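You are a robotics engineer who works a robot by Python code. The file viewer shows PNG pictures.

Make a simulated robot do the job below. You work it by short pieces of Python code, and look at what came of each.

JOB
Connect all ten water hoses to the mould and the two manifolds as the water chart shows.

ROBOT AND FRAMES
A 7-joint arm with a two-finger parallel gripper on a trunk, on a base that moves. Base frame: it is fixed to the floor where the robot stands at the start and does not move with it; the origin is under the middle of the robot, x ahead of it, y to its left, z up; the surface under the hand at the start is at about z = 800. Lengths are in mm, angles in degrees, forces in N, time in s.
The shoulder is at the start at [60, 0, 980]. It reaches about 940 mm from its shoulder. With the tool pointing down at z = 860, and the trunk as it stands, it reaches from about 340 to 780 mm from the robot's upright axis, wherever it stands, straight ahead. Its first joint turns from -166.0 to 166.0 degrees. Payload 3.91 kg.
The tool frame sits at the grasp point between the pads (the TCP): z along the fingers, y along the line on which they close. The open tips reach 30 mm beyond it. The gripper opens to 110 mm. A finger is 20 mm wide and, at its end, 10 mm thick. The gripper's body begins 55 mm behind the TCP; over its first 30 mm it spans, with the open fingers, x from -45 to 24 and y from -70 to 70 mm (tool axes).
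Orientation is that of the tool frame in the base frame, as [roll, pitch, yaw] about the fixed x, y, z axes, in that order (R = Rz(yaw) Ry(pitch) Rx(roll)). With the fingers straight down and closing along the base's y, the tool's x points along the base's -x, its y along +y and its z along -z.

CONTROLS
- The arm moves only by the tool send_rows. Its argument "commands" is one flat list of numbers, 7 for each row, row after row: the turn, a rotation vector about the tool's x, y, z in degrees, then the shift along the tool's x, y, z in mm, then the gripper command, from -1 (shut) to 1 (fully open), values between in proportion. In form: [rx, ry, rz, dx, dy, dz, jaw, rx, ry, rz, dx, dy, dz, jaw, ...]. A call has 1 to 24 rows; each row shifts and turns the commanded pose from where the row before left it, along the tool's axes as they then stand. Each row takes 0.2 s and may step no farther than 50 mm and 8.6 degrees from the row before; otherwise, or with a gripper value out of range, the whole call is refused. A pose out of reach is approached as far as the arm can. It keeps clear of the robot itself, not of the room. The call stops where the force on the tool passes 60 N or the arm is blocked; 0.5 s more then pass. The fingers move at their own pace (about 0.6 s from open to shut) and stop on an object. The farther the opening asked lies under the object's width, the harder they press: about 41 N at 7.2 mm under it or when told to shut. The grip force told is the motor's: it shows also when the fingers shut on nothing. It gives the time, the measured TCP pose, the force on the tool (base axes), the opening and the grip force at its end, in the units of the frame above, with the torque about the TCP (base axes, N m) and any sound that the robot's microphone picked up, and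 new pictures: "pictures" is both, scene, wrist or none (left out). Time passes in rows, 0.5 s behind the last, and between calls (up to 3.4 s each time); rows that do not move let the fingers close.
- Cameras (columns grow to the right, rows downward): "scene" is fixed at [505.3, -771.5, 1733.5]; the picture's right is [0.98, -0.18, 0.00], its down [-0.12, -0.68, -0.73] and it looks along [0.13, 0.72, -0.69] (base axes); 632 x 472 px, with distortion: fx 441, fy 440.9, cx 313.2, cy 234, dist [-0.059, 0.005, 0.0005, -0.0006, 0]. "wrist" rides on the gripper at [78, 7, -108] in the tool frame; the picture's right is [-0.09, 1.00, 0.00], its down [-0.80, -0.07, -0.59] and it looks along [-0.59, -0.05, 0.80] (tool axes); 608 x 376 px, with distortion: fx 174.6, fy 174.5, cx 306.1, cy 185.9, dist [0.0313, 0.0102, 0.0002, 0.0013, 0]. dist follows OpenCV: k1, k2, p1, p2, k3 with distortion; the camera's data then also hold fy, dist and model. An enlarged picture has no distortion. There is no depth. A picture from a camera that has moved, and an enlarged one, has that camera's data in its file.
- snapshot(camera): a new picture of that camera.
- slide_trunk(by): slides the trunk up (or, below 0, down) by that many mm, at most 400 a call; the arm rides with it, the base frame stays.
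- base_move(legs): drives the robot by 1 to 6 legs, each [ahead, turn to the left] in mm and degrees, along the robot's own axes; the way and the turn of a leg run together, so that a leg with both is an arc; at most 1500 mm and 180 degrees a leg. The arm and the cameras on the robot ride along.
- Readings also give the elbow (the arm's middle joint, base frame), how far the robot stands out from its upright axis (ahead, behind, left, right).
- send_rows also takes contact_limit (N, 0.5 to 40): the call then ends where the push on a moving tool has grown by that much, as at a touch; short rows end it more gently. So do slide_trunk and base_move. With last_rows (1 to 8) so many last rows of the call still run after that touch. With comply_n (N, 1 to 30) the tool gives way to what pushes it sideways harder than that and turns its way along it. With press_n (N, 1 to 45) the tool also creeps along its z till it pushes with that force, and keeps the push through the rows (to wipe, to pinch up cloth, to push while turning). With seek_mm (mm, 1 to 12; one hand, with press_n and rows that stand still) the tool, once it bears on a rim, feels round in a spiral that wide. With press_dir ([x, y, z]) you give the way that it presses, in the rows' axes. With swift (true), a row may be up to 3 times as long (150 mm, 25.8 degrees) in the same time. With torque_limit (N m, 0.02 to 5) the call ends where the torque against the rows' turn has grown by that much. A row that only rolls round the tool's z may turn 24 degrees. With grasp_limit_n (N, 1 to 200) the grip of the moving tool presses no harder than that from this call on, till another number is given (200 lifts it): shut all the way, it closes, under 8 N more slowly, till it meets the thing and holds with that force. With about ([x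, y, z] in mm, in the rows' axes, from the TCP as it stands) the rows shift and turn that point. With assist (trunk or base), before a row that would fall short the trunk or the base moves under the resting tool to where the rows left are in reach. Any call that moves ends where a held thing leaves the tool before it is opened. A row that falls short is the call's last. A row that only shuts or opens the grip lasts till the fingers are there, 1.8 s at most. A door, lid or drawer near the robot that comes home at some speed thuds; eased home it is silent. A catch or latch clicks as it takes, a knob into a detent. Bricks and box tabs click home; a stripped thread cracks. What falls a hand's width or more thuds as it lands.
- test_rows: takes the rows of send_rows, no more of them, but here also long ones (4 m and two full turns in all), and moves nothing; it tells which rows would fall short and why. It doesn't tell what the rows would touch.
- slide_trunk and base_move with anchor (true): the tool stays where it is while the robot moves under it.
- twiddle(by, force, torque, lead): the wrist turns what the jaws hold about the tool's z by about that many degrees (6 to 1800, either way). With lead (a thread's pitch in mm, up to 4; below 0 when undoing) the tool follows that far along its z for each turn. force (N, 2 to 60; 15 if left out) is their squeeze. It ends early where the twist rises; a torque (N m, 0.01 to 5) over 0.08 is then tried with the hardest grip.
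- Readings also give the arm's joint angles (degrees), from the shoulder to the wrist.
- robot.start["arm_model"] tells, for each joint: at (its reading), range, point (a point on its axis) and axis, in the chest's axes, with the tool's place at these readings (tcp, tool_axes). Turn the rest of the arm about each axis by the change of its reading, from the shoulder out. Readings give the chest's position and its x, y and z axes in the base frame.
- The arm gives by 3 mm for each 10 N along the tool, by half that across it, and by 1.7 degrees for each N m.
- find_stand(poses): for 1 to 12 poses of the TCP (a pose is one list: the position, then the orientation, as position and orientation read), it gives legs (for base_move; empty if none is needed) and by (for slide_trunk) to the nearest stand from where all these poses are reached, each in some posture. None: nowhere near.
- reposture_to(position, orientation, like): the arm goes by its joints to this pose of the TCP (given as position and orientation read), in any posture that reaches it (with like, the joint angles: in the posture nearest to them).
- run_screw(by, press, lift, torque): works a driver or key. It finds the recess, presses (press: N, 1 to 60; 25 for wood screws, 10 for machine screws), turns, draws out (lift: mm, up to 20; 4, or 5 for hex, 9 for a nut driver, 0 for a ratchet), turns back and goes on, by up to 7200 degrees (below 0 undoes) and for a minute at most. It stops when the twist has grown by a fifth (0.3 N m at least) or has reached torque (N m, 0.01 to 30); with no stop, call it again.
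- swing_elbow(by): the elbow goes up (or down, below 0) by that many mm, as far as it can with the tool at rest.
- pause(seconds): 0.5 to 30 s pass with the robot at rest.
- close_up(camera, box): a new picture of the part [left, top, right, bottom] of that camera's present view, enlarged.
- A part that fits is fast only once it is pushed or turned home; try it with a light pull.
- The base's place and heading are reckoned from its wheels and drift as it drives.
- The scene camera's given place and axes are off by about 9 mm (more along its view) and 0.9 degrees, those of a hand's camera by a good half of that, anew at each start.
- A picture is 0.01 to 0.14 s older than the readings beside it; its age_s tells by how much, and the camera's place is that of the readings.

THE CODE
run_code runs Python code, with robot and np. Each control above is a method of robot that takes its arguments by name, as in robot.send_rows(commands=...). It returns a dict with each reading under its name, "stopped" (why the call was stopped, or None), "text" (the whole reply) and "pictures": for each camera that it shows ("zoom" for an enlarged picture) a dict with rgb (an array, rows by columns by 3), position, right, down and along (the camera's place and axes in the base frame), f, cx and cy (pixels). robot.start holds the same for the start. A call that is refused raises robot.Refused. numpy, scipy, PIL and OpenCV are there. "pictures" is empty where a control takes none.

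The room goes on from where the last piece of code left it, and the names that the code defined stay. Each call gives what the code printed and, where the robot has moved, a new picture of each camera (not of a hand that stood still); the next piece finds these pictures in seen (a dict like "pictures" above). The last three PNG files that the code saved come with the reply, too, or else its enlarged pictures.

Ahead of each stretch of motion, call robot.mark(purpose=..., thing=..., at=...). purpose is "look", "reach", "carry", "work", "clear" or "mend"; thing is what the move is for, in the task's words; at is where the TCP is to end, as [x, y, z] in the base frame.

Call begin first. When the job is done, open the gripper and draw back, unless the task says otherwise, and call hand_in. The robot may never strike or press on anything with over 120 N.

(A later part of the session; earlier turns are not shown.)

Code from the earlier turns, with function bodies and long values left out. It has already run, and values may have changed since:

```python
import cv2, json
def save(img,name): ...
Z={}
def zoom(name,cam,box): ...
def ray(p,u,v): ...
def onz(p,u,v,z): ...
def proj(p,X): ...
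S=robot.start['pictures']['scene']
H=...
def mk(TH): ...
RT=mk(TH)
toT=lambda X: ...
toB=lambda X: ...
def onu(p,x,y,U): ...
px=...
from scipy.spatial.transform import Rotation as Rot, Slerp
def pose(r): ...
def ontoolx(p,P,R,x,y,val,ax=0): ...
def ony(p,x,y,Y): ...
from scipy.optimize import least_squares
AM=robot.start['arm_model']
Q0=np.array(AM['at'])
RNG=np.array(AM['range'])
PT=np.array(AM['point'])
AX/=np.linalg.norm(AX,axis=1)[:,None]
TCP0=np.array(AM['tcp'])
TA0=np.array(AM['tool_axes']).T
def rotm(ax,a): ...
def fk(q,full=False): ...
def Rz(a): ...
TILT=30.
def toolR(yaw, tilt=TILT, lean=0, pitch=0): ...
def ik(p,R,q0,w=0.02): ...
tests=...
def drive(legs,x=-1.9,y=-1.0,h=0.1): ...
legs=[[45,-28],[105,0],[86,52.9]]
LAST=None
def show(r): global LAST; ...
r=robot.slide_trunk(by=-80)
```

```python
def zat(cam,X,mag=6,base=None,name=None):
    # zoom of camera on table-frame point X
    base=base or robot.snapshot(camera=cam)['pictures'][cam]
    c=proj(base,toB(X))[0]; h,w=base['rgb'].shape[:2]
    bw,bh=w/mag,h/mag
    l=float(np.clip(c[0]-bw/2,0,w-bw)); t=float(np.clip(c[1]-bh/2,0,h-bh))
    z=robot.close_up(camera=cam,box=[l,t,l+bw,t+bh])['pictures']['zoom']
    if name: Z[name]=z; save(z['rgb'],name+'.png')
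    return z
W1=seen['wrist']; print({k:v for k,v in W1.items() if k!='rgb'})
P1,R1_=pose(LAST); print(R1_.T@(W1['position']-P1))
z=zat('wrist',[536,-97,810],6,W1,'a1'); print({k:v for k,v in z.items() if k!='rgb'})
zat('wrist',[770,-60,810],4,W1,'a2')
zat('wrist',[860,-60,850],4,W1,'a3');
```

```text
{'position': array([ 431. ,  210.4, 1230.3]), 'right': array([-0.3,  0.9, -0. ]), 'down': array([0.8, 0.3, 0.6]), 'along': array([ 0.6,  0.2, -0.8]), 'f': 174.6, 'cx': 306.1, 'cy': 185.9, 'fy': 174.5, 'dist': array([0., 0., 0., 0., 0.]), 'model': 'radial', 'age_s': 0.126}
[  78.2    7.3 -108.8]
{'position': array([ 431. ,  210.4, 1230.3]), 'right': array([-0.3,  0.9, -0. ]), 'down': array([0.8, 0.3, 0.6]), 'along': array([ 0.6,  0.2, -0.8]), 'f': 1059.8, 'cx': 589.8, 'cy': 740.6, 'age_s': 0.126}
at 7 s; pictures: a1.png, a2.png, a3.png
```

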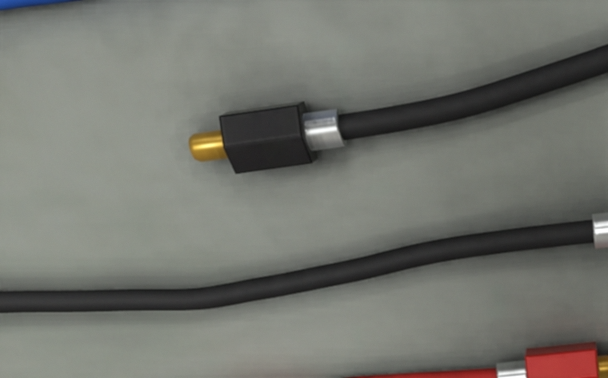

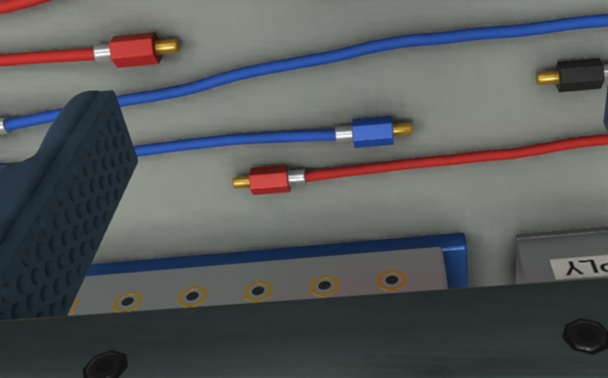

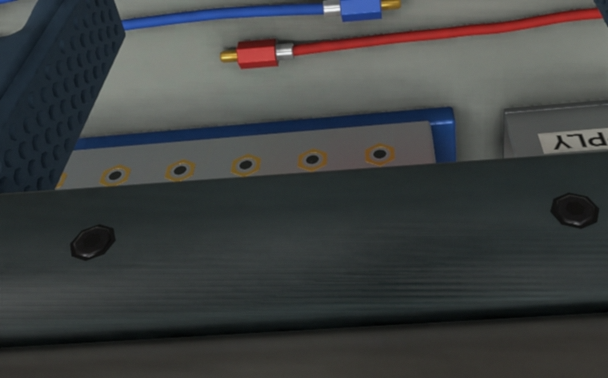

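```python
from scipy.ndimage import map_coordinates, gaussian_filter
z=Z['a1']
for q in [(189,148),(222,146),(303,133),(342,129)]: print(toT(onz(z,*q,811)))
for q in [(221,116),(227,147),(298,106),(303,138)]: print('top',toT(onz(z,*q,822)))
for q in [(208,133),(210,160),(322,112),(326,148),(400,105),(403,129)]: print('w',toT(onz(z,*q,811)))
DIM=dict(Lb=32.,Rb=12.7,rt=4.8,Lt=18.,rf=7.,Lf=14.)
class Cam:
    # pinhole zoom picture in table frame, with optional correction
    def __init__(s,z,kind=None):
        s.rgb=z['rgb']; s.f=z['f']; s.cx=z['cx']; s.cy=z['cy']; s.kind=kind
        s.o0=toT(z['position']); M=RT.T@np.stack([z['right'],z['down'],z['along']],1)
        U,_,V=np.linalg.svd(M); s.R0=U@V; s.G={}
        s.setcorr(CORR.get(kind,np.zeros(6)))
    def setcorr(s,c):
        s.o=s.o0+s.R0@c[:3]; s.R=s.R0@Rot.from_rotvec(np.radians(c[3:6])).as_matrix()
    def p(s,X):
        c=(np.atleast_2d(X)-s.o)@s.R; return np.stack([s.cx+s.f*c[:,0]/c[:,2],s.cy+s.f*c[:,1]/c[:,2]],1)
    def ray(s,x,y):
        d=s.R@np.array([(x-s.cx)/s.f,(y-s.cy)/s.f,1]); return d/np.linalg.norm(d)
    def on(s,x,y,val,ax=2):
        d=s.ray(x,y); return s.o+d*(val-s.o[ax])/d[ax]
    def sm(s,sig):
        if sig not in s.G: s.G[sig]=gaussian_filter(np.sqrt(s.rgb.astype(float)+4)*16,(sig,sig,0))
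        return s.G[sig]
CORR={}
def plugR(yaw,pitch=0,roll=0):
    return Rot.from_euler('xyz',[roll,-pitch,yaw],degrees=True).as_matrix()
def inside(X,D,eps=0.25):
    x=X[...,0]; r=np.hypot(X[...,1],X[...,2]); h=D['Lb']/2
    a=np.radians([30,90,150]); hx=np.max(np.abs(X[...,1,None]*np.cos(a)+X[...,2,None]*np.sin(a)),-1)
    return ((np.abs(x)<h-eps)&(hx<D['Rb']*0.866-eps))|((x>0)&(x<h+D['Lt']-2)&(r<D['rt']-eps))|((x<0)&(x>-h-D['Lf']+eps)&(r<D['rf']-eps))
def plugpts(ol,D):
    # ol: camera in plug frame. returns points, tangents, labels
    h=D['Lb']/2; P=[];T=[];L=[]
    V=[np.array([0,np.cos(a),np.sin(a)])*D['Rb'] for a in np.radians(np.arange(7)*60)]
    ex=np.array([1.,0,0])
    for i in range(6):
        for t in np.linspace(-.8,.8,8): P.append(V[i]+ex*h*t);T.append(ex);L.append(0)
        for sgn in (-1,1):
            for t in (.2,.4,.6,.8): P.append(V[i]*(1-t)+V[i+1]*t+ex*h*sgn);T.append(V[i+1]-V[i]);L.append(1)
    ph=np.arctan2(ol[2],ol[1]); rho=np.hypot(ol[1],ol[2])
    for r,x0,x1,lab in ((D['rt'],h+1,h+D['Lt']-3.5,2),(D['rf'],-h-1,-h-D['Lf']+1,3)):
        da=np.arccos(min(r/max(rho,1e-6),1))
        for sg in (-1,1):
            n=np.array([0,np.cos(ph+sg*da),np.sin(ph+sg*da)])
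            for x in np.linspace(x0,x1,7): P.append(n*r+ex*x);T.append(ex);L.append(lab)
    for a in np.linspace(-1.3,1.3,7):
        n=np.array([0,np.cos(ph+a),np.sin(ph+a)]); t=np.cross(ex,n)
        P.append(n*D['rf']+ex*(-h-D['Lf']));T.append(t);L.append(4)
    for a in np.linspace(-.9,.9,7):
        sg=-1 if ol[0]>h+D['Lt'] else 1
        n=np.array([0,np.cos(ph+a),np.sin(ph+a)])*sg; t=np.cross(ex,n)
        P.append(n*(D['rt']-D.get('ch',1.3))+ex*(h+D['Lt']));T.append(t);L.append(5)
    return np.array(P),np.array(T),np.array(L)
def visible(P,ol,D,occ=None,c=None,R=None):
    d=ol-P; d/=np.linalg.norm(d,axis=1)[:,None]
    X=P[:,None]+d[:,None]*np.arange(0.7,70,0.7)[None,:,None]
    v=~inside(X,D).any(1)
    if occ is not None:
        X=P[:,None]+d[:,None]*np.arange(0,130,1.5)[None,:,None]
        v&=~occ(X@R.T+c).any(1)
    return v
def search(cam,p,n,rng,sig):
    G=cam.sm(sig); s=np.arange(-rng-1,rng+1.01,0.5)
    Q=p[:,None]+n[:,None]*s[None,:,None]; t=np.stack([-n[:,1],n[:,0]],1)
    val=0
    for o in (-1.5,0,1.5):
        Qq=Q+t[:,None]*o
        val=val+np.stack([map_coordinates(G[...,k],[Qq[...,1],Qq[...,0]],order=1,mode='nearest') for k in range(3)],-1)/3
    g=np.linalg.norm(val[:,2:]-val[:,:-2],axis=-1); s=s[1:-1]
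    sc=g*np.exp(-0.5*(s/(0.7*rng))**2); i=np.clip(sc.argmax(1),1,len(s)-2); k=np.arange(len(p))
    for _ in range(3):
        i=np.clip(i+np.where(g[k,i+1]>g[k,i],1,np.where(g[k,i-1]>g[k,i],-1,0)),1,len(s)-2)
    a,b,c=g[k,i-1],g[k,i],g[k,i+1]; off=np.clip(0.5*(a-c)/np.minimum(a-2*b+c,-1e-6),-1,1)*0.5
    hh,ww=G.shape[:2]; ok=(p[:,0]>3)&(p[:,0]<ww-4)&(p[:,1]>3)&(p[:,1]<hh-4)
    return p+n*(s[i]+off)[:,None], np.clip((b-1.5)/8,0,1)*ok
def matches(cam,x,D,rmm,occ=None):
    c=x[:3]; R=plugR(*x[3:6]); ol=R.T@(cam.o-c)
    P,T,L=plugpts(ol,D); v=visible(P,ol,D,occ,c,R)
    p=cam.p(P@R.T+c); p2=cam.p((P+T*0.01)@R.T+c); t=p2-p; t/=np.linalg.norm(t,axis=1)[:,None]; n=np.stack([-t[:,1],t[:,0]],1)
    sc=cam.f/((c-cam.o)@cam.R[:,2])
    q,w=search(cam,p,n,max(2.5,rmm*sc),1.0 if rmm<2 else 1.5)
    return q,n,w*v,v,p
def presid(cam,x,D,m):
    c=x[:3]; R=plugR(*x[3:6]); P,_,_=plugpts(R.T@(cam.o-c),D)
    return (((cam.p(P@R.T+c)-m[0])*m[1]).sum(1)*m[2])[m[2]>0]
def fitplug(cams,x0,sig,occ=None,rs=(5,3,2,1.2,1,0.8),D=None):
    D=D or DIM; x0=np.array(x0,float); x=x0.copy(); sig=np.array(sig,float)
    for rmm in rs:
        M=[matches(c,x,D,rmm,occ) for c in cams]
        def f(y):
            r=np.concatenate([presid(c,y,D,m) for c,m in zip(cams,M)]); k=max(1,rmm*0.8)
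            return np.r_[r/(1+(r/k)**2)**.25*0.5,(y-x0)/sig]
        s=least_squares(f,x,method='lm'); x=s.x
    r=np.concatenate([presid(c,x,D,m) for c,m in zip(cams,M)])
    return x,np.median(np.abs(r)),len(r)
def overlay(cam,xs,occ=None,half=None,up=2,pts=None):
    im=cv2.resize(cam.rgb,None,fx=up,fy=up,interpolation=cv2.INTER_CUBIC)
    for x in xs:
        _,_,_,v,p=matches(cam,np.array(x,float),DIM,1,occ)
        for a in p[v]: cv2.circle(im,tuple(int(round(k)) for k in (a+.5)*up-.5),1,(0,255,0),-1)
    if pts is not None:
        for a in cam.p(pts): cv2.circle(im,tuple(int(round(k)) for k in (a+.5)*up-.5),1,(255,0,255),-1)
    if half:
        c=((cam.p(np.array(xs[0][:3]))[0]+.5)*up).astype(int); im=np.pad(im,((half,half),(half,half),(0,0)))
        c=np.clip(c,0,[im.shape[1]-2*half,im.shape[0]-2*half]); im=im[c[1]:c[1]+2*half,c[0]:c[0]+2*half]
    return im
c=Cam(Z['a1'],'wrist'); a=c.on(189,148,811); b=c.on(342,129,811); mid=(a+b)/2; yw=np.degrees(np.arctan2(*(a-b)[[1,0]]))
x,e,n=fitplug([c],[*mid,yw,0,0],[10,10,.05,10,.1,.1]); print(x,e,n)
save(overlay(c,[x],half=300,up=3),'o.png')
```

```text
[ 520.9 -133.4  811. ]
[ 521.3 -121.7  811. ]
[519.8 -92.7 811. ]
[519.8 -79.  811. ]
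top [ 511.6 -116.   822. ]
top [ 520.7 -116.7  822. ]
top [510.9 -89.7 822. ]
top [520.2 -90.4 822. ]
w [ 517.  -125.4  811. ]
w [ 525.2 -127.2  811. ]
w [514.2 -84.7 811. ]
w [525.  -85.8 811. ]
w [514.5 -57.7 811. ]
w [521.6 -58.  811. ]
[ 522.1 -105.8  811.   -91.3   -0.     0. ] 0.5047583876637989 71
at 7 s; pictures: o.png
```

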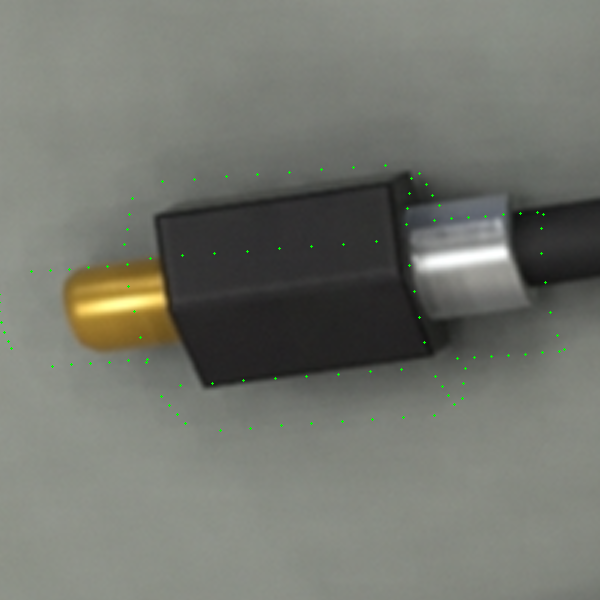

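```python
def overlay(cam,xs,occ=None,half=None,up=2,pts=None):
    im=cv2.resize(cam.rgb,None,fx=up,fy=up,interpolation=cv2.INTER_CUBIC)
    for x in xs:
        _,_,_,v,p=matches(cam,np.array(x,float),DIM,1,occ)
        for a in p[v]: cv2.circle(im,tuple(int(round(k)) for k in (a+.5)*up-.5),1,(0,255,0),-1)
    if pts is not None:
        for a in cam.p(pts): cv2.circle(im,tuple(int(round(k)) for k in (a+.5)*up-.5),1,(255,0,255),-1)
    if half:
        c=((cam.p(np.array(xs[0][:3]))[0]+.5)*up).astype(int); im=np.pad(im,((half,half),(half,half),(0,0)))
        c=np.clip(c,0,[im.shape[1]-2*half,im.shape[0]-2*half]); im=im[c[1]:c[1]+2*half,c[0]:c[0]+2*half]
    return im
def mosaic(ims,n):
    h=max(i.shape[0] for i in ims); w=max(i.shape[1] for i in ims)
    ims=[np.pad(i,((0,h-i.shape[0]),(0,w-i.shape[1]),(0,0))) for i in ims]
    while len(ims)%n: ims.append(np.zeros_like(ims[0]))
    return np.vstack([np.hstack(ims[i:i+n]) for i in range(0,len(ims),n)])
DIM.update(Lb=28.,Rb=11.,rt=4.5,Lt=14.,rf=6.,Lf=12.)
x,e,n=fitplug([c],[520,-106,811,-91,0,30],[10,10,.05,10,.1,10],rs=(2,1.5,1,.8)); print(x,e,n)
o1=overlay(c,[x],half=300,up=3)
cs=Cam(Z['p1'],'scene'); a=cs.on(240,348,811); b=cs.on(121,231,811); d=(a-b)/np.linalg.norm(a-b); print(np.linalg.norm(a-b))
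x2,e,n=fitplug([cs],[*(b+d*26),np.degrees(np.arctan2(d[1],d[0])),0,30],[10,10,.05,10,.1,10],rs=(2,1.5,1,.8)); print(x2,e,n)
save(mosaic([o1,overlay(cs,[x2],half=300,up=3)],2),'o.png')
```

```text
[ 520.5 -104.2  811.   -88.1   -0.    34. ] 1.0959997356086324 105
53.991431934286105
[ 672.8 -743.5  811.   -89.7   -0.    27.6] 0.8003905277740544 104
at 7 s; pictures: o.png
```

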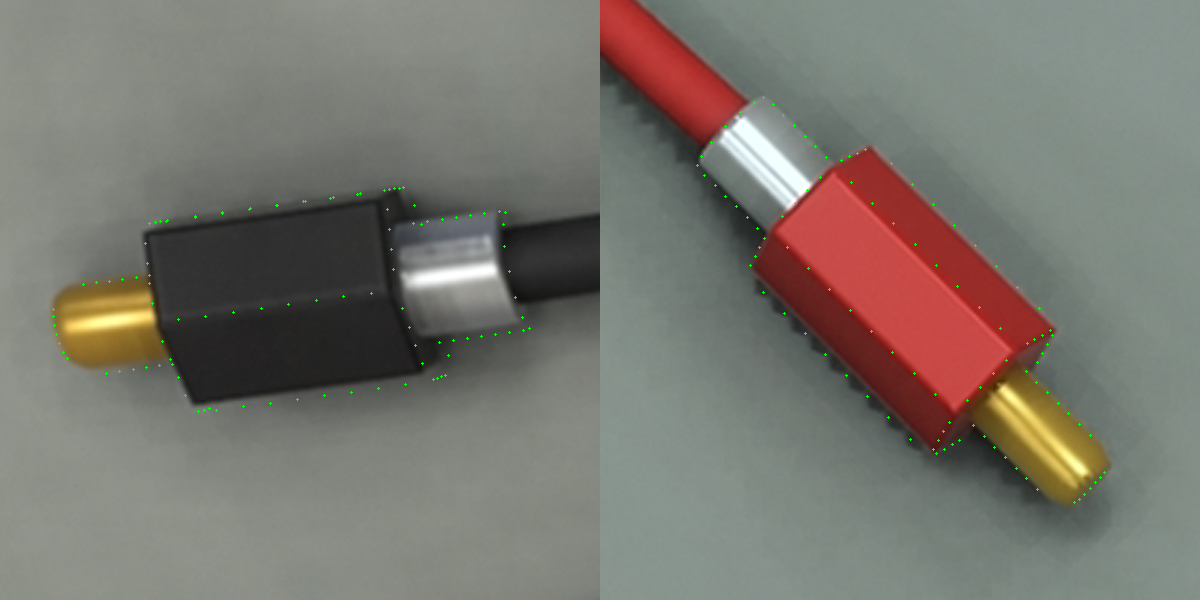

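```python
S1=seen['scene']
PL={}
for k,(a_,b_) in H.items():
    PL[k+'l']=np.r_[toT(onz(S,*a_,810)),90,0,30]; PL[k+'r']=np.r_[toT(onz(S,*b_,810)),-90,0,30]
def gridfit(cam,x0,dx=12,dy=12,step=3,occ=None,sig=(10,10,.05,10,.1,5),yaws=(0,)):
    # coarse search by edge strength, then fit
    G=cam.sm(2.0); gy=np.gradient(G,axis=0); gx=np.gradient(G,axis=1); best=[]
    for yw in yaws:
        x=np.array(x0,float); x[3]+=yw; R=plugR(*x[3:6]); ol=R.T@(cam.o-x[:3]); P,T,L=plugpts(ol,DIM); v=visible(P,ol,DIM,occ,x[:3],R); P=P[v]@R.T; T=T[v]@R.T
        for a in np.arange(-dx,dx+.1,step):
            for b in np.arange(-dy,dy+.1,step):
                c=x[:3]+[a,b,0]; p=cam.p(P+c); t=cam.p(P+c+T*.01)-p; t/=np.linalg.norm(t,axis=1)[:,None]
                i=np.clip(np.round(p[:,1]).astype(int),0,G.shape[0]-1); j=np.clip(np.round(p[:,0]).astype(int),0,G.shape[1]-1)
                s=np.sqrt(np.linalg.norm(gx[i,j]*(-t[:,1:2])+gy[i,j]*t[:,0:1],axis=1)).mean(); best.append((s,*c,*x[3:]))
    b=np.array(max(best))[1:]
    return fitplug([cam],b,sig,occ,rs=(1.5,1.2,1,.8))
SC={};WC={};ims=[];im2=[]
use=['b1r','k1l','k1r','k2l','k2r','r1l','r1r','r2l','r2r','b2l','b2r','b3l','b3r','k3r','k4l','r3r']
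for k in use:
    c=Cam(zat('scene',PL[k][:3],6,S1),'scene'); x,e,n=gridfit(c,PL[k],6,8,1); SC[k]=(c,x); ims.append(overlay(c,[x],half=130,up=2))
    x0=x.copy(); x0[:3]+=[-16,-8,0]
    c=Cam(zat('wrist',x0[:3],6,W1),'wrist'); x2,e2,n=gridfit(c,x0,20,24,1); WC[k]=(c,x2); im2.append(overlay(c,[x2],half=130,up=2))
    print(k,x,round(e,2),x2,round(e2,2),x2[:2]-x[:2])
save(mosaic(ims,4),'o1.png'); save(mosaic(im2,4),'o2.png')
```

```text
b1r [ 486.2 -217.5  810.   -89.2   -0.    28.5] 0.42 [ 474.3 -222.3  810.   -88.    -0.    26.6] 1.06 [-11.9  -4.8]
k1l [529.1 257.8 810.   91.4   0.   30.1] 0.48 [508.3 237.3 810.   92.   -0.   27.5] 1.23 [-20.8 -20.5]
k1r [535.5 -96.7 810.  -89.1  -0.   33.7] 0.54 [ 520.6 -104.5  810.   -88.1   -0.    34.1] 1.24 [-14.9  -7.8]
k2l [578.1  42.6 810.   90.    0.   29.6] 0.49 [559.2  30.3 810.   91.3   0.   27.5] 0.99 [-18.9 -12.3]
k2r [ 578.2 -311.4  810.   -90.2   -0.    34. ] 0.49 [ 565.5 -312.2  810.   -88.6   -0.    36.9] 0.95 [-12.8  -0.8]
r1l [629.1  -0.9 810.   89.6   0.   31.6] 0.54 [608.9 -11.5 810.   91.4   0.   28.1] 1.08 [-20.2 -10.6]
r1r [ 625.7 -598.3  810.   -90.1   -0.    29.7] 0.78 [ 617.3 -590.   810.   -88.5    0.    30.4] 0.64 [-8.4  8.4]
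r2l [ 672.1 -146.9  810.    90.5    0.    32. ] 0.72 [ 653.5 -151.2  810.    92.4    0.    28.7] 1.09 [-18.7  -4.3]
r2r [ 673.4 -743.4  810.   -89.8   -0.    29.8] 0.84 [ 666.1 -730.   810.   -88.3   -0.    29.3] 0.7 [-7.4 13.4]
b2l [679.9 317.3 810.   94.9   0.   31.9] 0.41 [652.  294.1 810.   94.5  -0.   34.9] 0.83 [-27.9 -23.2]
b2r [ 720.5 -280.7  810.   -86.1   -0.    30. ] 0.65 [ 701.8 -279.7  810.   -84.4   -0.    30.9] 0.89 [-18.6   0.9]
b3l [751.4   3.9 810.   90.3   0.   32. ] 0.66 [725.5  -5.6 810.   88.3   0.   35.1] 0.79 [-25.9  -9.5]
b3r [ 746.8 -594.1  810.   -88.6   -0.    28.4] 0.5 [ 733.8 -582.6  810.   -89.3   -0.    25.4] 0.62 [-13.   11.5]
k3r [722.1 147.6 810.  -90.6  -0.   28.3] 0.5 [694.7 131.7 810.  -88.5  -0.   30.1] 0.86 [-27.3 -15.9]
k4l [ 785.6 -414.6  810.    90.4    0.    31.7] 0.67 [ 766.5 -408.4  810.    90.9    0.    32.8] 1.08 [-19.1   6.2]
r3r [785.4 -76.4 810.  -90.4  -0.   28.5] 0.39 [759.8 -82.1 810.  -89.5  -0.   27.4] 0.67 [-25.6  -5.7]
at 7 s; pictures: o1.png, o2.png
```

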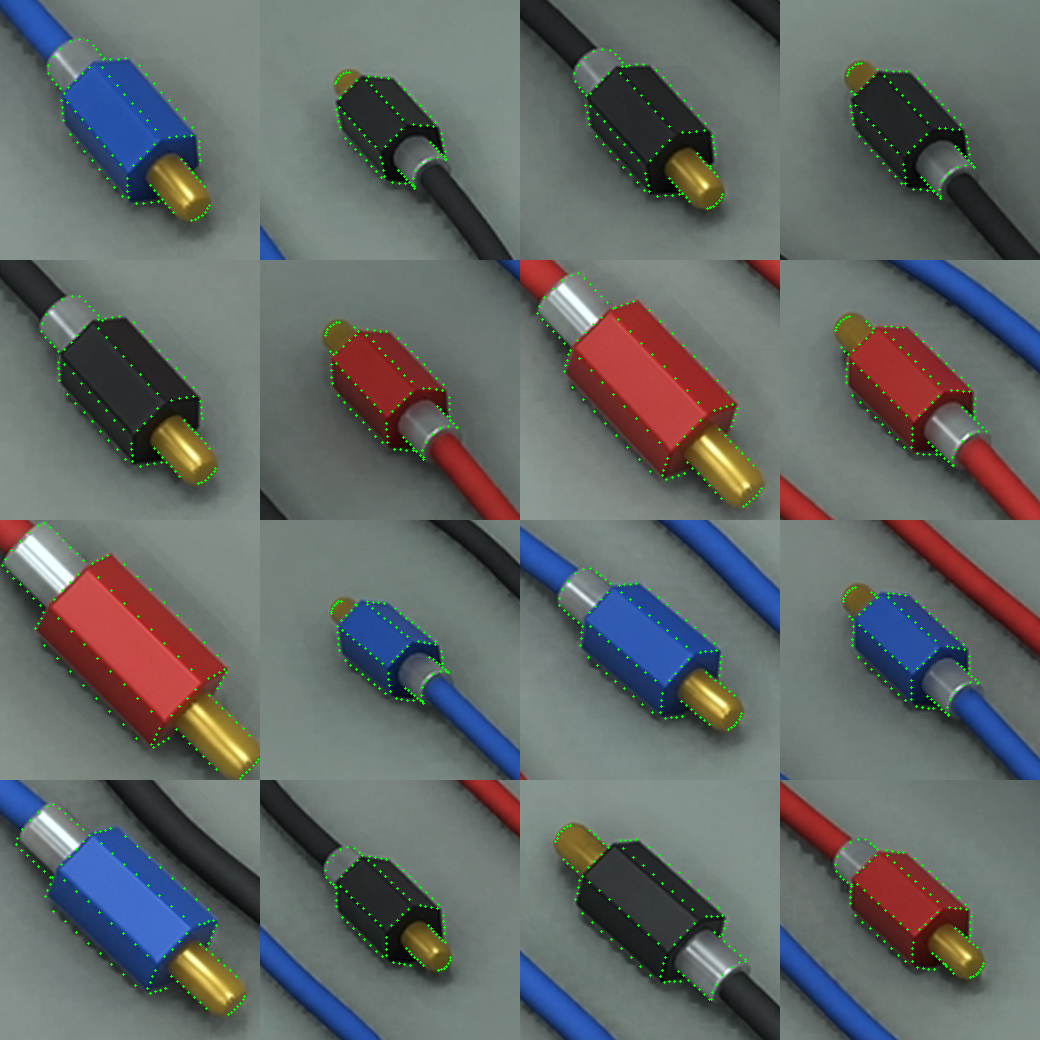

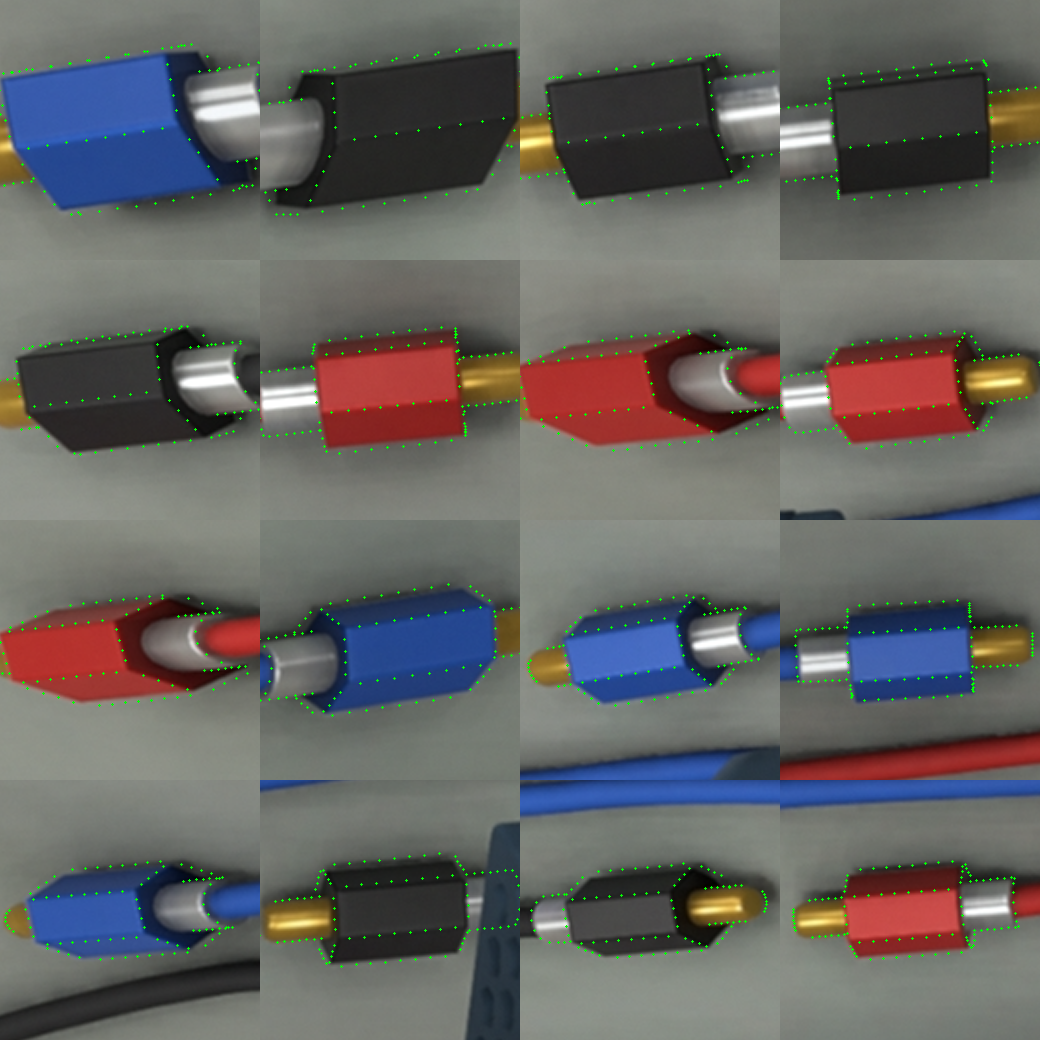

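```python
PORT={k:onu(Z[n],x,y,860) for k,(n,x,y) in px.items()}
def findport(cam,X0,rad=8,r0=5.0):
    # dark disc search then edge fit of rim circle on the plane u=X0[0]
    G=cam.sm(1.0); g=G.mean(-1); best=[]
    a=np.linspace(0,2*np.pi,32,endpoint=False); C=np.stack([0*a,np.cos(a),np.sin(a)],1)
    def smp(I,X):
        p=cam.p(X); return map_coordinates(I,[p[:,1],p[:,0]],order=1,mode='nearest')
    for dv in np.arange(-rad,rad+.1,.7):
        for dz in np.arange(-rad,rad+.1,.7):
            X=X0+[0,dv,dz]
            best.append((smp(g,X+C*(r0+.7)).mean()-smp(g,X+C*(r0-1.2)).mean()*.6-smp(g,X+C*2).mean()*.4,dv,dz))
    _,dv,dz=max(best); X=X0+[0,dv,dz]; r=r0
    for it in range(4):
        rr=np.arange(r-1.5,r+1.5,.05); prof=np.stack([smp(g,X+C*q) for q in rr],1); d=gaussian_filter(np.gradient(prof,axis=1),(0,2))
        re=rr[d.argmax(1)]; w=np.clip(d.max(1),0,None); w=w/w.max()
        A=np.stack([np.cos(a),np.sin(a),np.ones(32)],1)
        s=least_squares(lambda y:(A@y-re)*w,[0,0,r],loss='soft_l1',f_scale=.1).x
        X=X+[0,s[0],s[1]]; r=s[2]
    return X,r,np.median(np.abs(A@s-re))
def portov(cam,X,r,half=100,up=4):
    a=np.linspace(0,2*np.pi,16,endpoint=False); C=np.stack([0*a,np.cos(a),np.sin(a)],1)
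    c=cam.p(X)[0]; h=half//up; x0,y0=int(c[0])-h,int(c[1])-h
    im=np.pad(cam.rgb,((400,400),(400,400),(0,0)))[y0+400:y0+400+2*h,x0+400:x0+400+2*h]; im=cv2.resize(im,None,fx=up,fy=up,interpolation=cv2.INTER_CUBIC)
    for q in cam.p(np.vstack([X+C*r,X])): cv2.circle(im,tuple(int(round(k)) for k in (q-[x0,y0]+.5)*up-.5),1,(0,255,0),-1)
    return im
SP={};ims=[]
for k,X in PORT.items():
    c=Cam(zat('scene',X,6,S1),'scene'); Xf,r,e=findport(c,X,3); SP[k]=(c,c.p(Xf)[0]); print(k,Xf,round(r,2),round(e,2)); ims.append(portov(c,Xf,r,120,4))
save(mosaic(ims,5),'o1.png')
WP={};ims=[]
cz=Cam(Z['a3'],'wrist')
for k,q in dict(H=(379,153),J=(313,159),K=(246,165),L=(180,170),M=(115,175)).items():
    X=cz.on(*q,835,0); c=Cam(zat('wrist',X,6,W1),'wrist'); Xf,r,e=findport(c,X,3); WP[k]=(c,c.p(Xf)[0]); print(k,Xf,round(r,2),round(e,2)); ims.append(portov(c,Xf,r,120,4))
save(mosaic(ims,5),'o2.png')
zat('wrist',[840,-460,895],6,W1,'a4');
```

```text
A [860.   17.9 937.2] 4.8 0.15
B [860.  -33.7 937.2] 4.87 0.1
C [860.  -85.5 937.3] 4.85 0.1
D [ 860.  -137.   937.2] 4.88 0.1
E [ 860.  -188.7  937.3] 4.89 0.1
F [ 860.  -240.3  937.3] 4.87 0.08
G [ 860.  -291.9  937.6] 4.9 0.1
H [860.   18.  848.2] 4.82 0.13
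J [860.  -34.  848.6] 4.82 0.1
K [860.  -85.7 848.6] 4.89 0.1
L [ 860.  -137.3  848.9] 4.85 0.15
M [ 860.  -189.   849.1] 4.84 0.1
N [ 860.  -240.4  849.3] 4.9 0.1
P [ 860.  -292.   849.5] 4.86 0.08
S1 [860.  246.6 893.2] 4.68 0.2
S2 [860.  194.3 893.8] 4.66 0.11
S3 [860.  142.7 893.6] 4.62 0.21
R1 [ 860.  -415.3  895.1] 4.78 0.15
R2 [ 860.  -466.5  895.2] 4.78 0.1
R3 [ 860.  -517.9  895.6] 4.84 0.09
H [835.   -0.5 842.5] 4.69 0.09
J [835.  -50.6 844. ] 4.67 0.05
K [ 835.  -100.7  845.4] 4.68 0.11
L [ 835.  -150.4  846.7] 4.65 0.1
M [ 835.  -199.8  848.1] 4.61 0.1
at 7 s; pictures: o1.png, o2.png, a4.png
```

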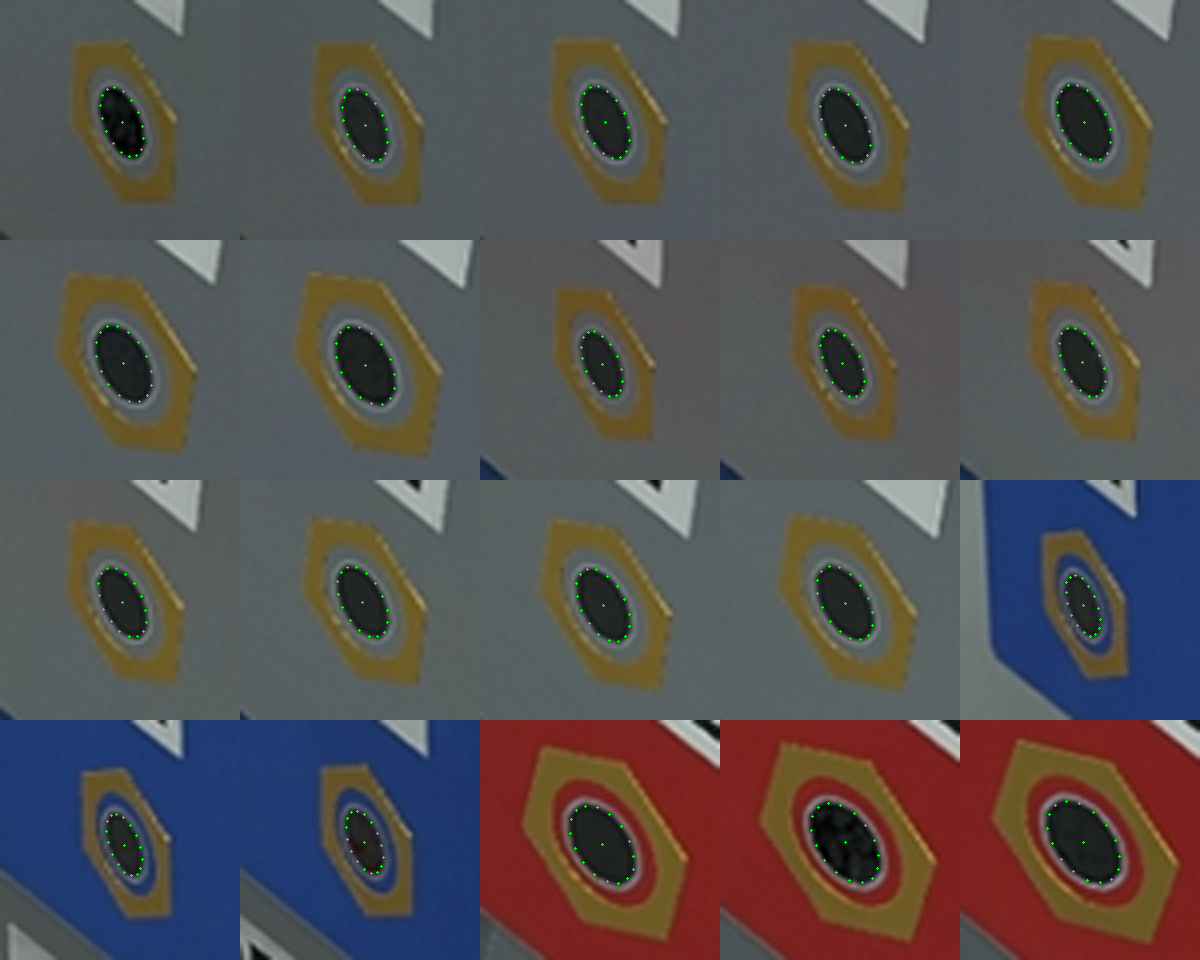

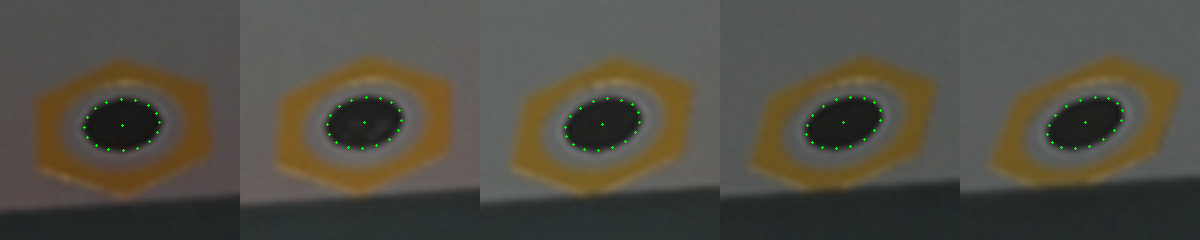

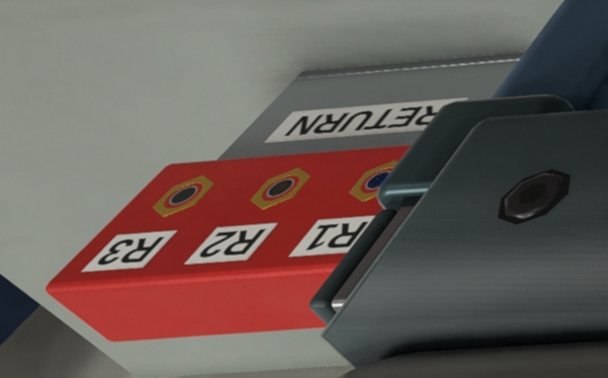

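```python
cz=Cam(Z['a4'],'wrist')
for k,q in dict(R3=(183,196),R2=(280,188)).items():
    X=cz.on(*q,845,0); Xf,r,e=findport(cz,X,2); WP[k]=(cz,cz.p(Xf)[0]); print(k,Xf,round(r,2),round(e,2))
OBS=[]  # (cam, id, pixel, sigma px)
for k in use:
    for c,x in (SC[k],WC[k]): OBS.append((c,k,c.p(x[:3])[0],1.0))
for k,(c,p) in list(SP.items())+list(WP.items()): OBS.append((c,k,p,0.4))
UP='ABCDEFG'; LO='HJKLMNP'
def portmodel(m):
    u0,v0,z0,yw,pit,dz,su,sv,sz,ru,rv,rz,sy,ry=m; R=Rz(yw); o=np.array([u0,v0,z0]); D={}
    for i in range(7):
        D[LO[i]]=o+R@[0,(3-i)*pit,0]; D[UP[i]]=o+R@[0,(3-i)*pit,dz]
    for i in range(3):
        D['S%d'%(i+1)]=o+R@(np.array([su,sv,sz])+Rz(sy)@[0,(1-i)*pit,0]); D['R%d'%(i+1)]=o+R@(np.array([ru,rv,rz])+Rz(ry)@[0,(1-i)*pit,0])
    return D
M0=np.array([850,-140,845,0,52,89,0,330,45,0,-330,45,0,0.]); MS=np.array([50,50,50,5,2,5,10,20,10,10,20,10,.5,.5])
EXTRA=[]
def bundle(verbose=True):
    global PORT,ZP,MM,PLB
    ids=sorted({o[1] for o in OBS if o[1] not in PORT}); cams=list({id(o[0]):o[0] for o in OBS}.values())
    init=[]
    for k in ids:
        o=[o for o in OBS if o[1]==k][-1]; init+=list(o[0].on(*o[2],810)[:2])
    grp=sorted({getattr(c,'grp',0) for c in cams if c.kind=='wrist'})
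    def f(y,full=False):
        for c in cams:
            if c.kind=='scene': c.setcorr(y[:6])
            else: j=grp.index(getattr(c,'grp',0)); c.setcorr(y[6:12]+y[27+len(init)+6*j:33+len(init)+6*j])
        D=portmodel(y[13:27])
        for i,k in enumerate(ids): D[k]=np.r_[y[27+2*i:29+2*i],y[12]]
        r=np.array([(o[0].p(D[o[1]])[0]-o[2])/o[3] for o in OBS])
        if full: return r,D
        ex=[e(y,D) for e in EXTRA]
        return np.r_[r.ravel(),y[:6]/[5,5,8,.55,.55,.55],y[6:12]/[3,3,4,.35,.35,.35],(y[12]-810)/15,(y[13:27]-M0)/MS,y[27+len(init):]/np.tile([.4,.4,.4,.06,.06,.06],len(grp)),np.concatenate(ex) if ex else []]
    s=least_squares(f,np.r_[CORR.get('scene',np.zeros(6)),CORR.get('wrist',np.zeros(6)),810,M0,init,np.zeros(6*len(grp))],loss='soft_l1',f_scale=2,x_scale='jac')
    r,D=f(s.x,True); y=s.x; sd=np.sqrt(np.diag(np.linalg.inv(s.jac.T@s.jac)))
    CORR['scene']=y[:6]; CORR['wrist']=y[6:12]; ZP=y[12]; MM=y[13:27]; PORT={k:D[k] for k in PORT}; PLB={k:D[k] for k in ids}
    if verbose:
        with np.printoptions(precision=2):
            print('scene',y[:6],sd[:6]); print('wrist',y[6:12],sd[6:12]); print('zplug',round(y[12],2),round(sd[12],2)); print('ports',y[13:27],'\n sd',sd[13:27]); print('rms',np.sqrt((r**2).mean()))
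            print('grp',y[27+len(init):].reshape(-1,6))
            print([(o[0].kind[0],o[1],tuple(np.round(q,1).tolist())) for o,q in zip(OBS,r) if np.abs(q).max()>2])
bundle()
for k in PLB: print(k,PLB[k])
```

```text
R3 [ 845.  -522.5  891.2] 4.54 0.2
R2 [ 845.  -473.9  890. ] 4.53 0.19
scene [ 3.27  3.66  3.06 -0.52 -0.44 -0.19] [4.34 3.64 7.36 0.08 0.19 0.19]
wrist [ 1.1   0.34 -2.95 -0.44 -0.15  0.44] [2.98 2.77 3.78 0.15 0.17 0.21]
zplug 802.73 4.75
ports [ 837.52 -152.31  849.64    0.85   50.35   87.61    0.91  323.75   43.99   -0.14 -322.26   45.31    0.02    0.06] 
 sd [4.33 3.47 4.54 0.26 0.36 0.65 3.15 5.22 3.71 0.31 2.3  0.46 0.21 0.15]
rms 0.3077445720578421
grp [[ 0.02  0.01 -0.03 -0.01 -0.    0.01]]
[]
b1r [ 474.5 -225.5  802.7]
b2l [661.2 302.7 802.7]
b2r [ 707.6 -287.4  802.7]
b3l [734.7  -6.1 802.7]
b3r [ 737.5 -598.   802.7]
k1l [513.  244.7 802.7]
k1r [ 522.7 -105.6  802.7]
k2l [563.4  32.1 802.7]
k2r [ 567.  -318.4  802.7]
k3r [704.1 135.4 802.7]
k4l [ 773.2 -420.1  802.7]
r1l [614.2 -11.1 802.7]
r1r [ 617.5 -603.   802.7]
r2l [ 658.7 -154.9  802.7]
r2r [ 666.4 -747.1  802.7]
r3r [769.4 -85.2 802.7]
at 7 s; pictures: none, as the robot has not moved
```

```python
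Pt,Rt=pose(LAST); Pt=toT(Pt); Rt=RT.T@Rt
z=zat('scene',Pt+[0,0,70],6,S1,'g1'); c=Cam(z,'scene')
im=cv2.resize(c.rgb,None,fx=2,fy=2,interpolation=cv2.INTER_CUBIC)
def box(im,c,lo,hi,col,up=2,P=None,R=None):
    P=Pt if P is None else P; R=Rt if R is None else R
    V=np.array([[x,y,z] for x in (lo[0],hi[0]) for y in (lo[1],hi[1]) for z in (lo[2],hi[2])]); q=((c.p(V@R.T+P)+.5)*up-.5).round().astype(int)
    for i in range(8):
        for b in (1,2,4):
            if not i&b: cv2.line(im,tuple(map(int,q[i])),tuple(map(int,q[i|b])),col,1)
box(im,c,(-24,-50,-105),(24,50,-55),(0,255,0)); box(im,c,(-10,55,0),(10,65,30),(255,0,0)); box(im,c,(-10,-65,0),(10,-55,30),(255,0,0))
save(im,'o1.png')
z=robot.close_up(camera='wrist',box=[130,110,480,326])['pictures']['zoom']; c=Cam(z,'wrist'); im=cv2.resize(c.rgb,None,fx=2,fy=2,interpolation=cv2.INTER_CUBIC)
box(im,c,(-24,-50,-105),(24,50,-55),(0,255,0)); box(im,c,(-10,55,0),(10,65,30),(255,0,0)); box(im,c,(-10,-65,0),(10,-55,30),(255,0,0)); save(im,'o2.png')
```

```text
at 7 s; pictures: g1.png, o1.png, o2.png
```

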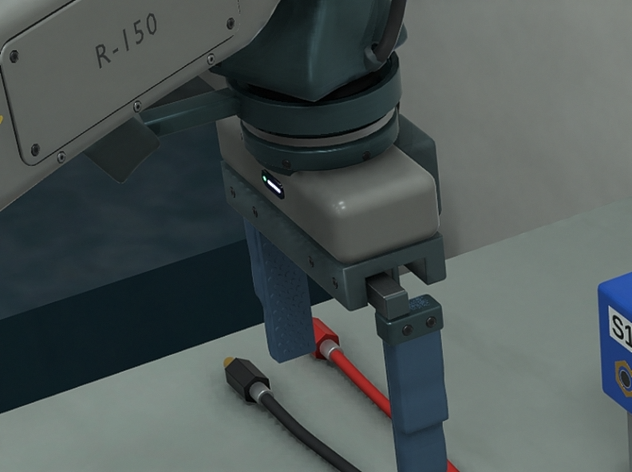

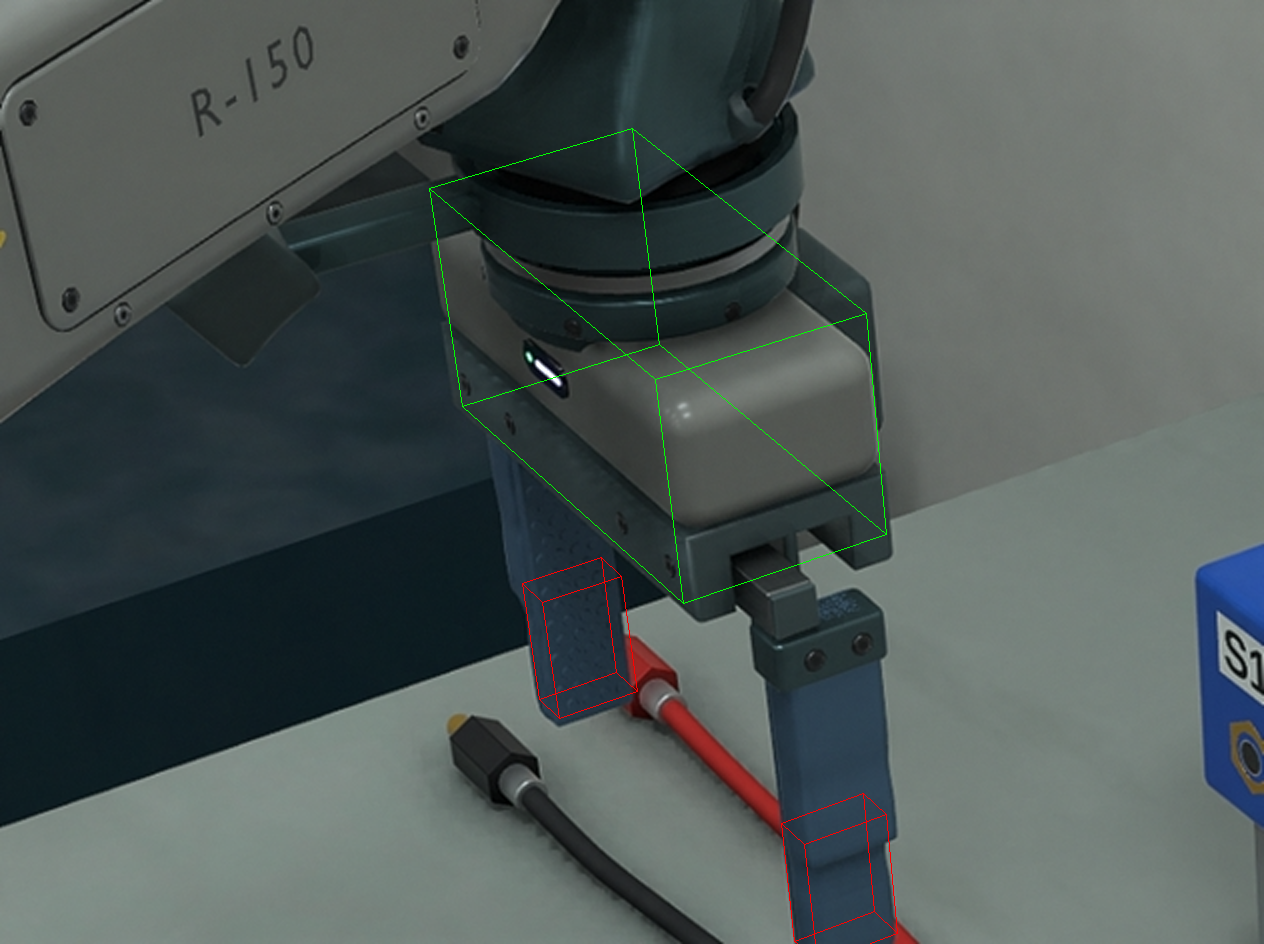

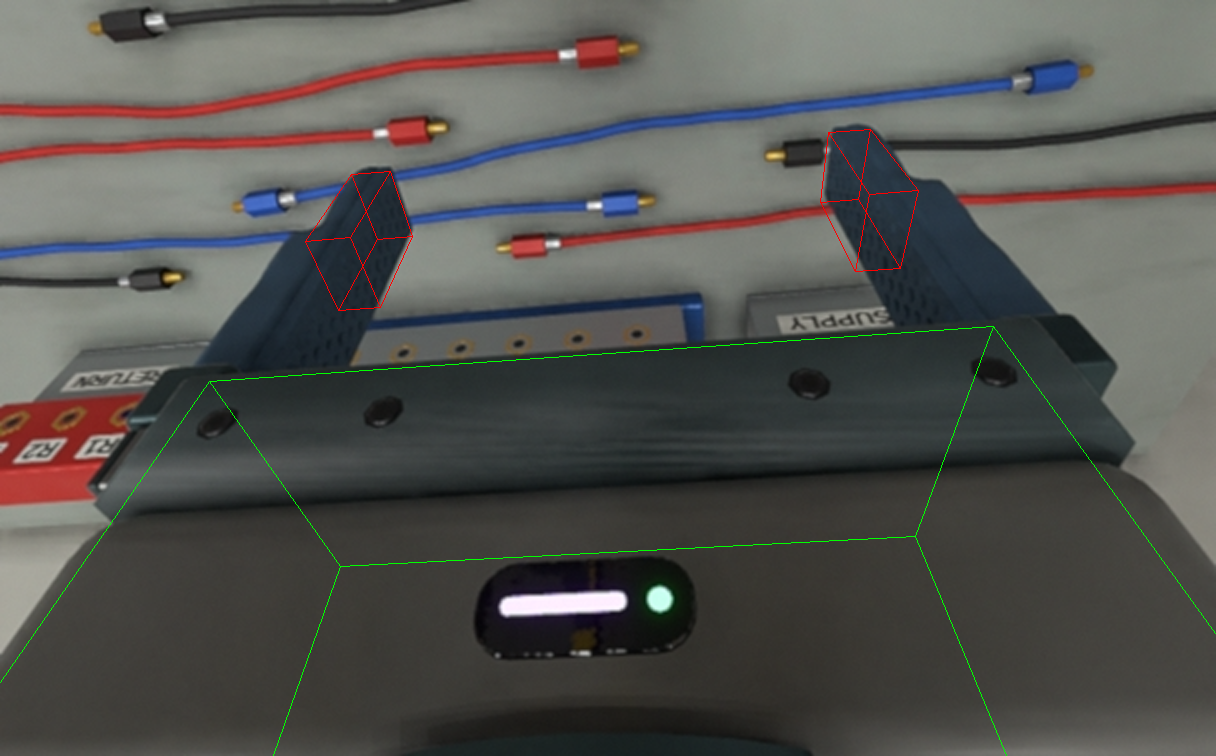

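```python
from scipy.interpolate import PchipInterpolator, CubicSpline
G=np.array([-2.2,0,27.0])   # plug centre in tool frame
MD=toolR(0,0)
def cur():
    P,R=pose(LAST); return toT(P),RT.T@R
def state():
    P,R=cur(); a=Rot.from_matrix(R@MD.T).as_euler('ZXY',degrees=True)
    return np.r_[P+R@G,a[0],-a[2],a[1]]   # u,v,z,yaw,tilt,lean
def s2pose(s):
    R=toolR(s[3],s[4],s[5]); return s[:3]-R@G,R
JAW=110.
def j2c(w): return float(np.clip(w/55-1,-1,1))
def plan(wps,vmax=45,wmax=8,jaw=None,acc=18,yaw0=None,jaw_at=(0,1)):
    s0=state()
    if yaw0 is not None: s0[3]+=360*round((yaw0-s0[3])/360)
    W=np.array([s0]+[list(w)+[TILT,0][len(w)-4:] for w in wps],float)
    d=np.maximum(np.linalg.norm(np.diff(W[:,:3],axis=0),axis=1),np.linalg.norm(np.diff(W[:,3:],axis=0),axis=1)*3)+1e-3
    t=np.r_[0,np.cumsum(d)]; tt=np.linspace(0,t[-1],600); Sx=PchipInterpolator(t,W)(tt)
    PR=[s2pose(s) for s in Sx]; Ps=np.array([p for p,_ in PR]); Rs=Rot.from_matrix(np.array([r for _,r in PR]))
    dl=np.maximum(np.linalg.norm(np.diff(Ps,axis=0),axis=1),np.degrees((Rs[:-1].inv()*Rs[1:]).magnitude())*vmax/wmax)+1e-9
    L=np.r_[0,np.cumsum(dl)]; n=1
    while True:
        st=np.minimum(vmax,acc*np.minimum(np.arange(n)+1,n-np.arange(n))*1.0)
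        if st.sum()>=L[-1]: break
        n+=1
    ls=np.cumsum(st)/st.sum()*L[-1]; S_=PchipInterpolator(t,W)(np.interp(ls,L,tt))
    P,R=cur(); rows=[]; jaw=JAW if jaw is None else jaw
    for i,s in enumerate(S_):
        P2,R2=s2pose(s); rv=np.degrees(Rot.from_matrix(R.T@R2).as_rotvec())
        fr=np.clip(((i+1)/n-jaw_at[0])/max(jaw_at[1]-jaw_at[0],1e-6),0,1)
        rows.append([*rv,*(R.T@(P2-P)),j2c(JAW+(jaw-JAW)*fr)]); P,R=P2,R2
    return np.array(rows),S_
def send(rows,quiet=False,**kw):
    global JAW,LAST
    rows=np.array(rows,float).reshape(-1,7)
    for i in range(0,len(rows),24):
        r=robot.send_rows(commands=[float(x) for x in rows[i:i+24].ravel()],**kw); LAST=r; JAW=(rows[i:i+24][-1,6]+1)*55
        if r['stopped']: break
    if not quiet: show(r); print('   state',state())
    return r
def test(rows):
    r=robot.test_rows(commands=[float(x) for x in np.array(rows)[:24].ravel()]); print('test',len(rows),r['text']); return r
def mark(purpose,thing,s):
    s=list(s)+[TILT,0][len(s)-4:]; robot.mark(purpose=purpose,thing=thing,at=[round(float(x),1) for x in toB(s2pose(np.array(s,float))[0])])
def go(wps,purpose=None,thing=None,kw={},**k):
    rows,S_=plan(wps,**k)
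    if purpose: mark(purpose,thing,wps[-1])
    print(len(rows),'rows'); return send(rows,**kw)
print(state())
wps=[[745,-60,905,-89.5,30,0]]
rows,S_=plan(wps,jaw=36,jaw_at=(0,.6)); print(S_); test(rows)
```

```text
[ 559.6    3.  1094.4    0.1   -0.1    0. ]
[[ 565.6    1.  1088.3   -2.8    0.9    0. ]
 [ 577.6   -3.1 1076.1   -8.6    2.8    0. ]
 [ 592.5   -8.1 1060.8  -15.8    5.2    0. ]
 [ 607.5  -13.2 1045.5  -23.     7.7    0. ]
 [ 622.4  -18.3 1030.2  -30.2   10.1    0. ]
 [ 637.4  -23.4 1015.   -37.5   12.5    0. ]
 [ 652.3  -28.5  999.7  -44.7   14.9    0. ]
 [ 667.3  -33.6  984.4  -51.9   17.4    0. ]
 [ 682.2  -38.6  969.2  -59.2   19.8    0. ]
 [ 697.2  -43.7  953.9  -66.4   22.2    0. ]
 [ 712.1  -48.8  938.6  -73.6   24.7    0. ]
 [ 727.1  -53.9  923.3  -80.8   27.1    0. ]
 [ 739.   -58.   911.1  -86.6   29.     0. ]
 [ 745.   -60.   905.   -89.5   30.     0. ]]
test 14 every row is in reach
at 7 s; pictures: scene, wrist
```

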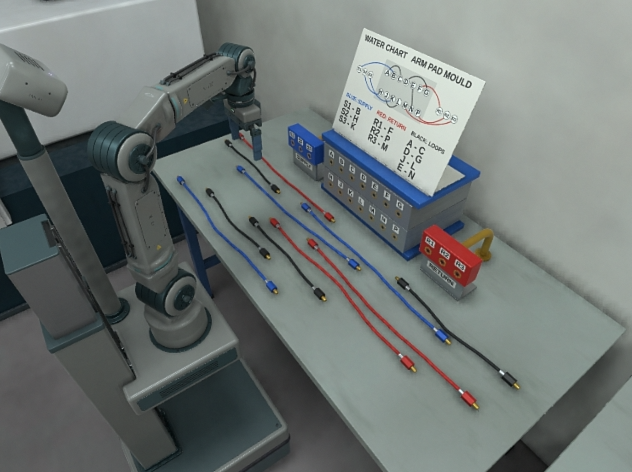

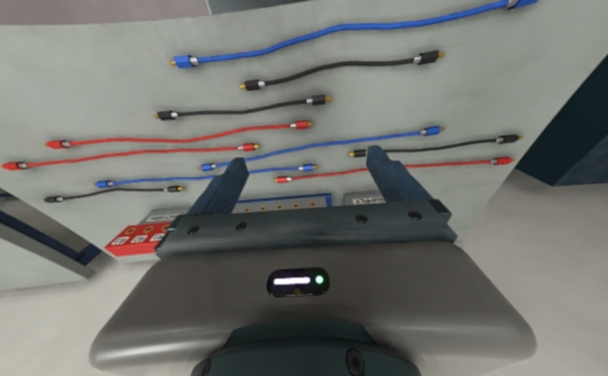

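```python
r=go([[750,-62,880,-89.5,30,0]],'reach','red hose, first plug',jaw=36,jaw_at=(0,.6))
```

```text
14 rows
t 9.8 T [748.6 -45.7 901.1] ori [-179.8, 29.9, 115.6] F [-0.3 -0.4  0.3] tq [ 4. -2.  3.] open 36.0 gf 0.0 stop None q [-26.6, 31.2, -7.3, 86.5, -25.2, 74.8, 118.7] trunk [-345.0, 265.0]
    joints allow a turn about the tool's z of: [120.0, -310.0]
   state [748.7 -61.1 878.8 -89.3  29.9  -0.2]
at 10 s; pictures: scene, wrist
```

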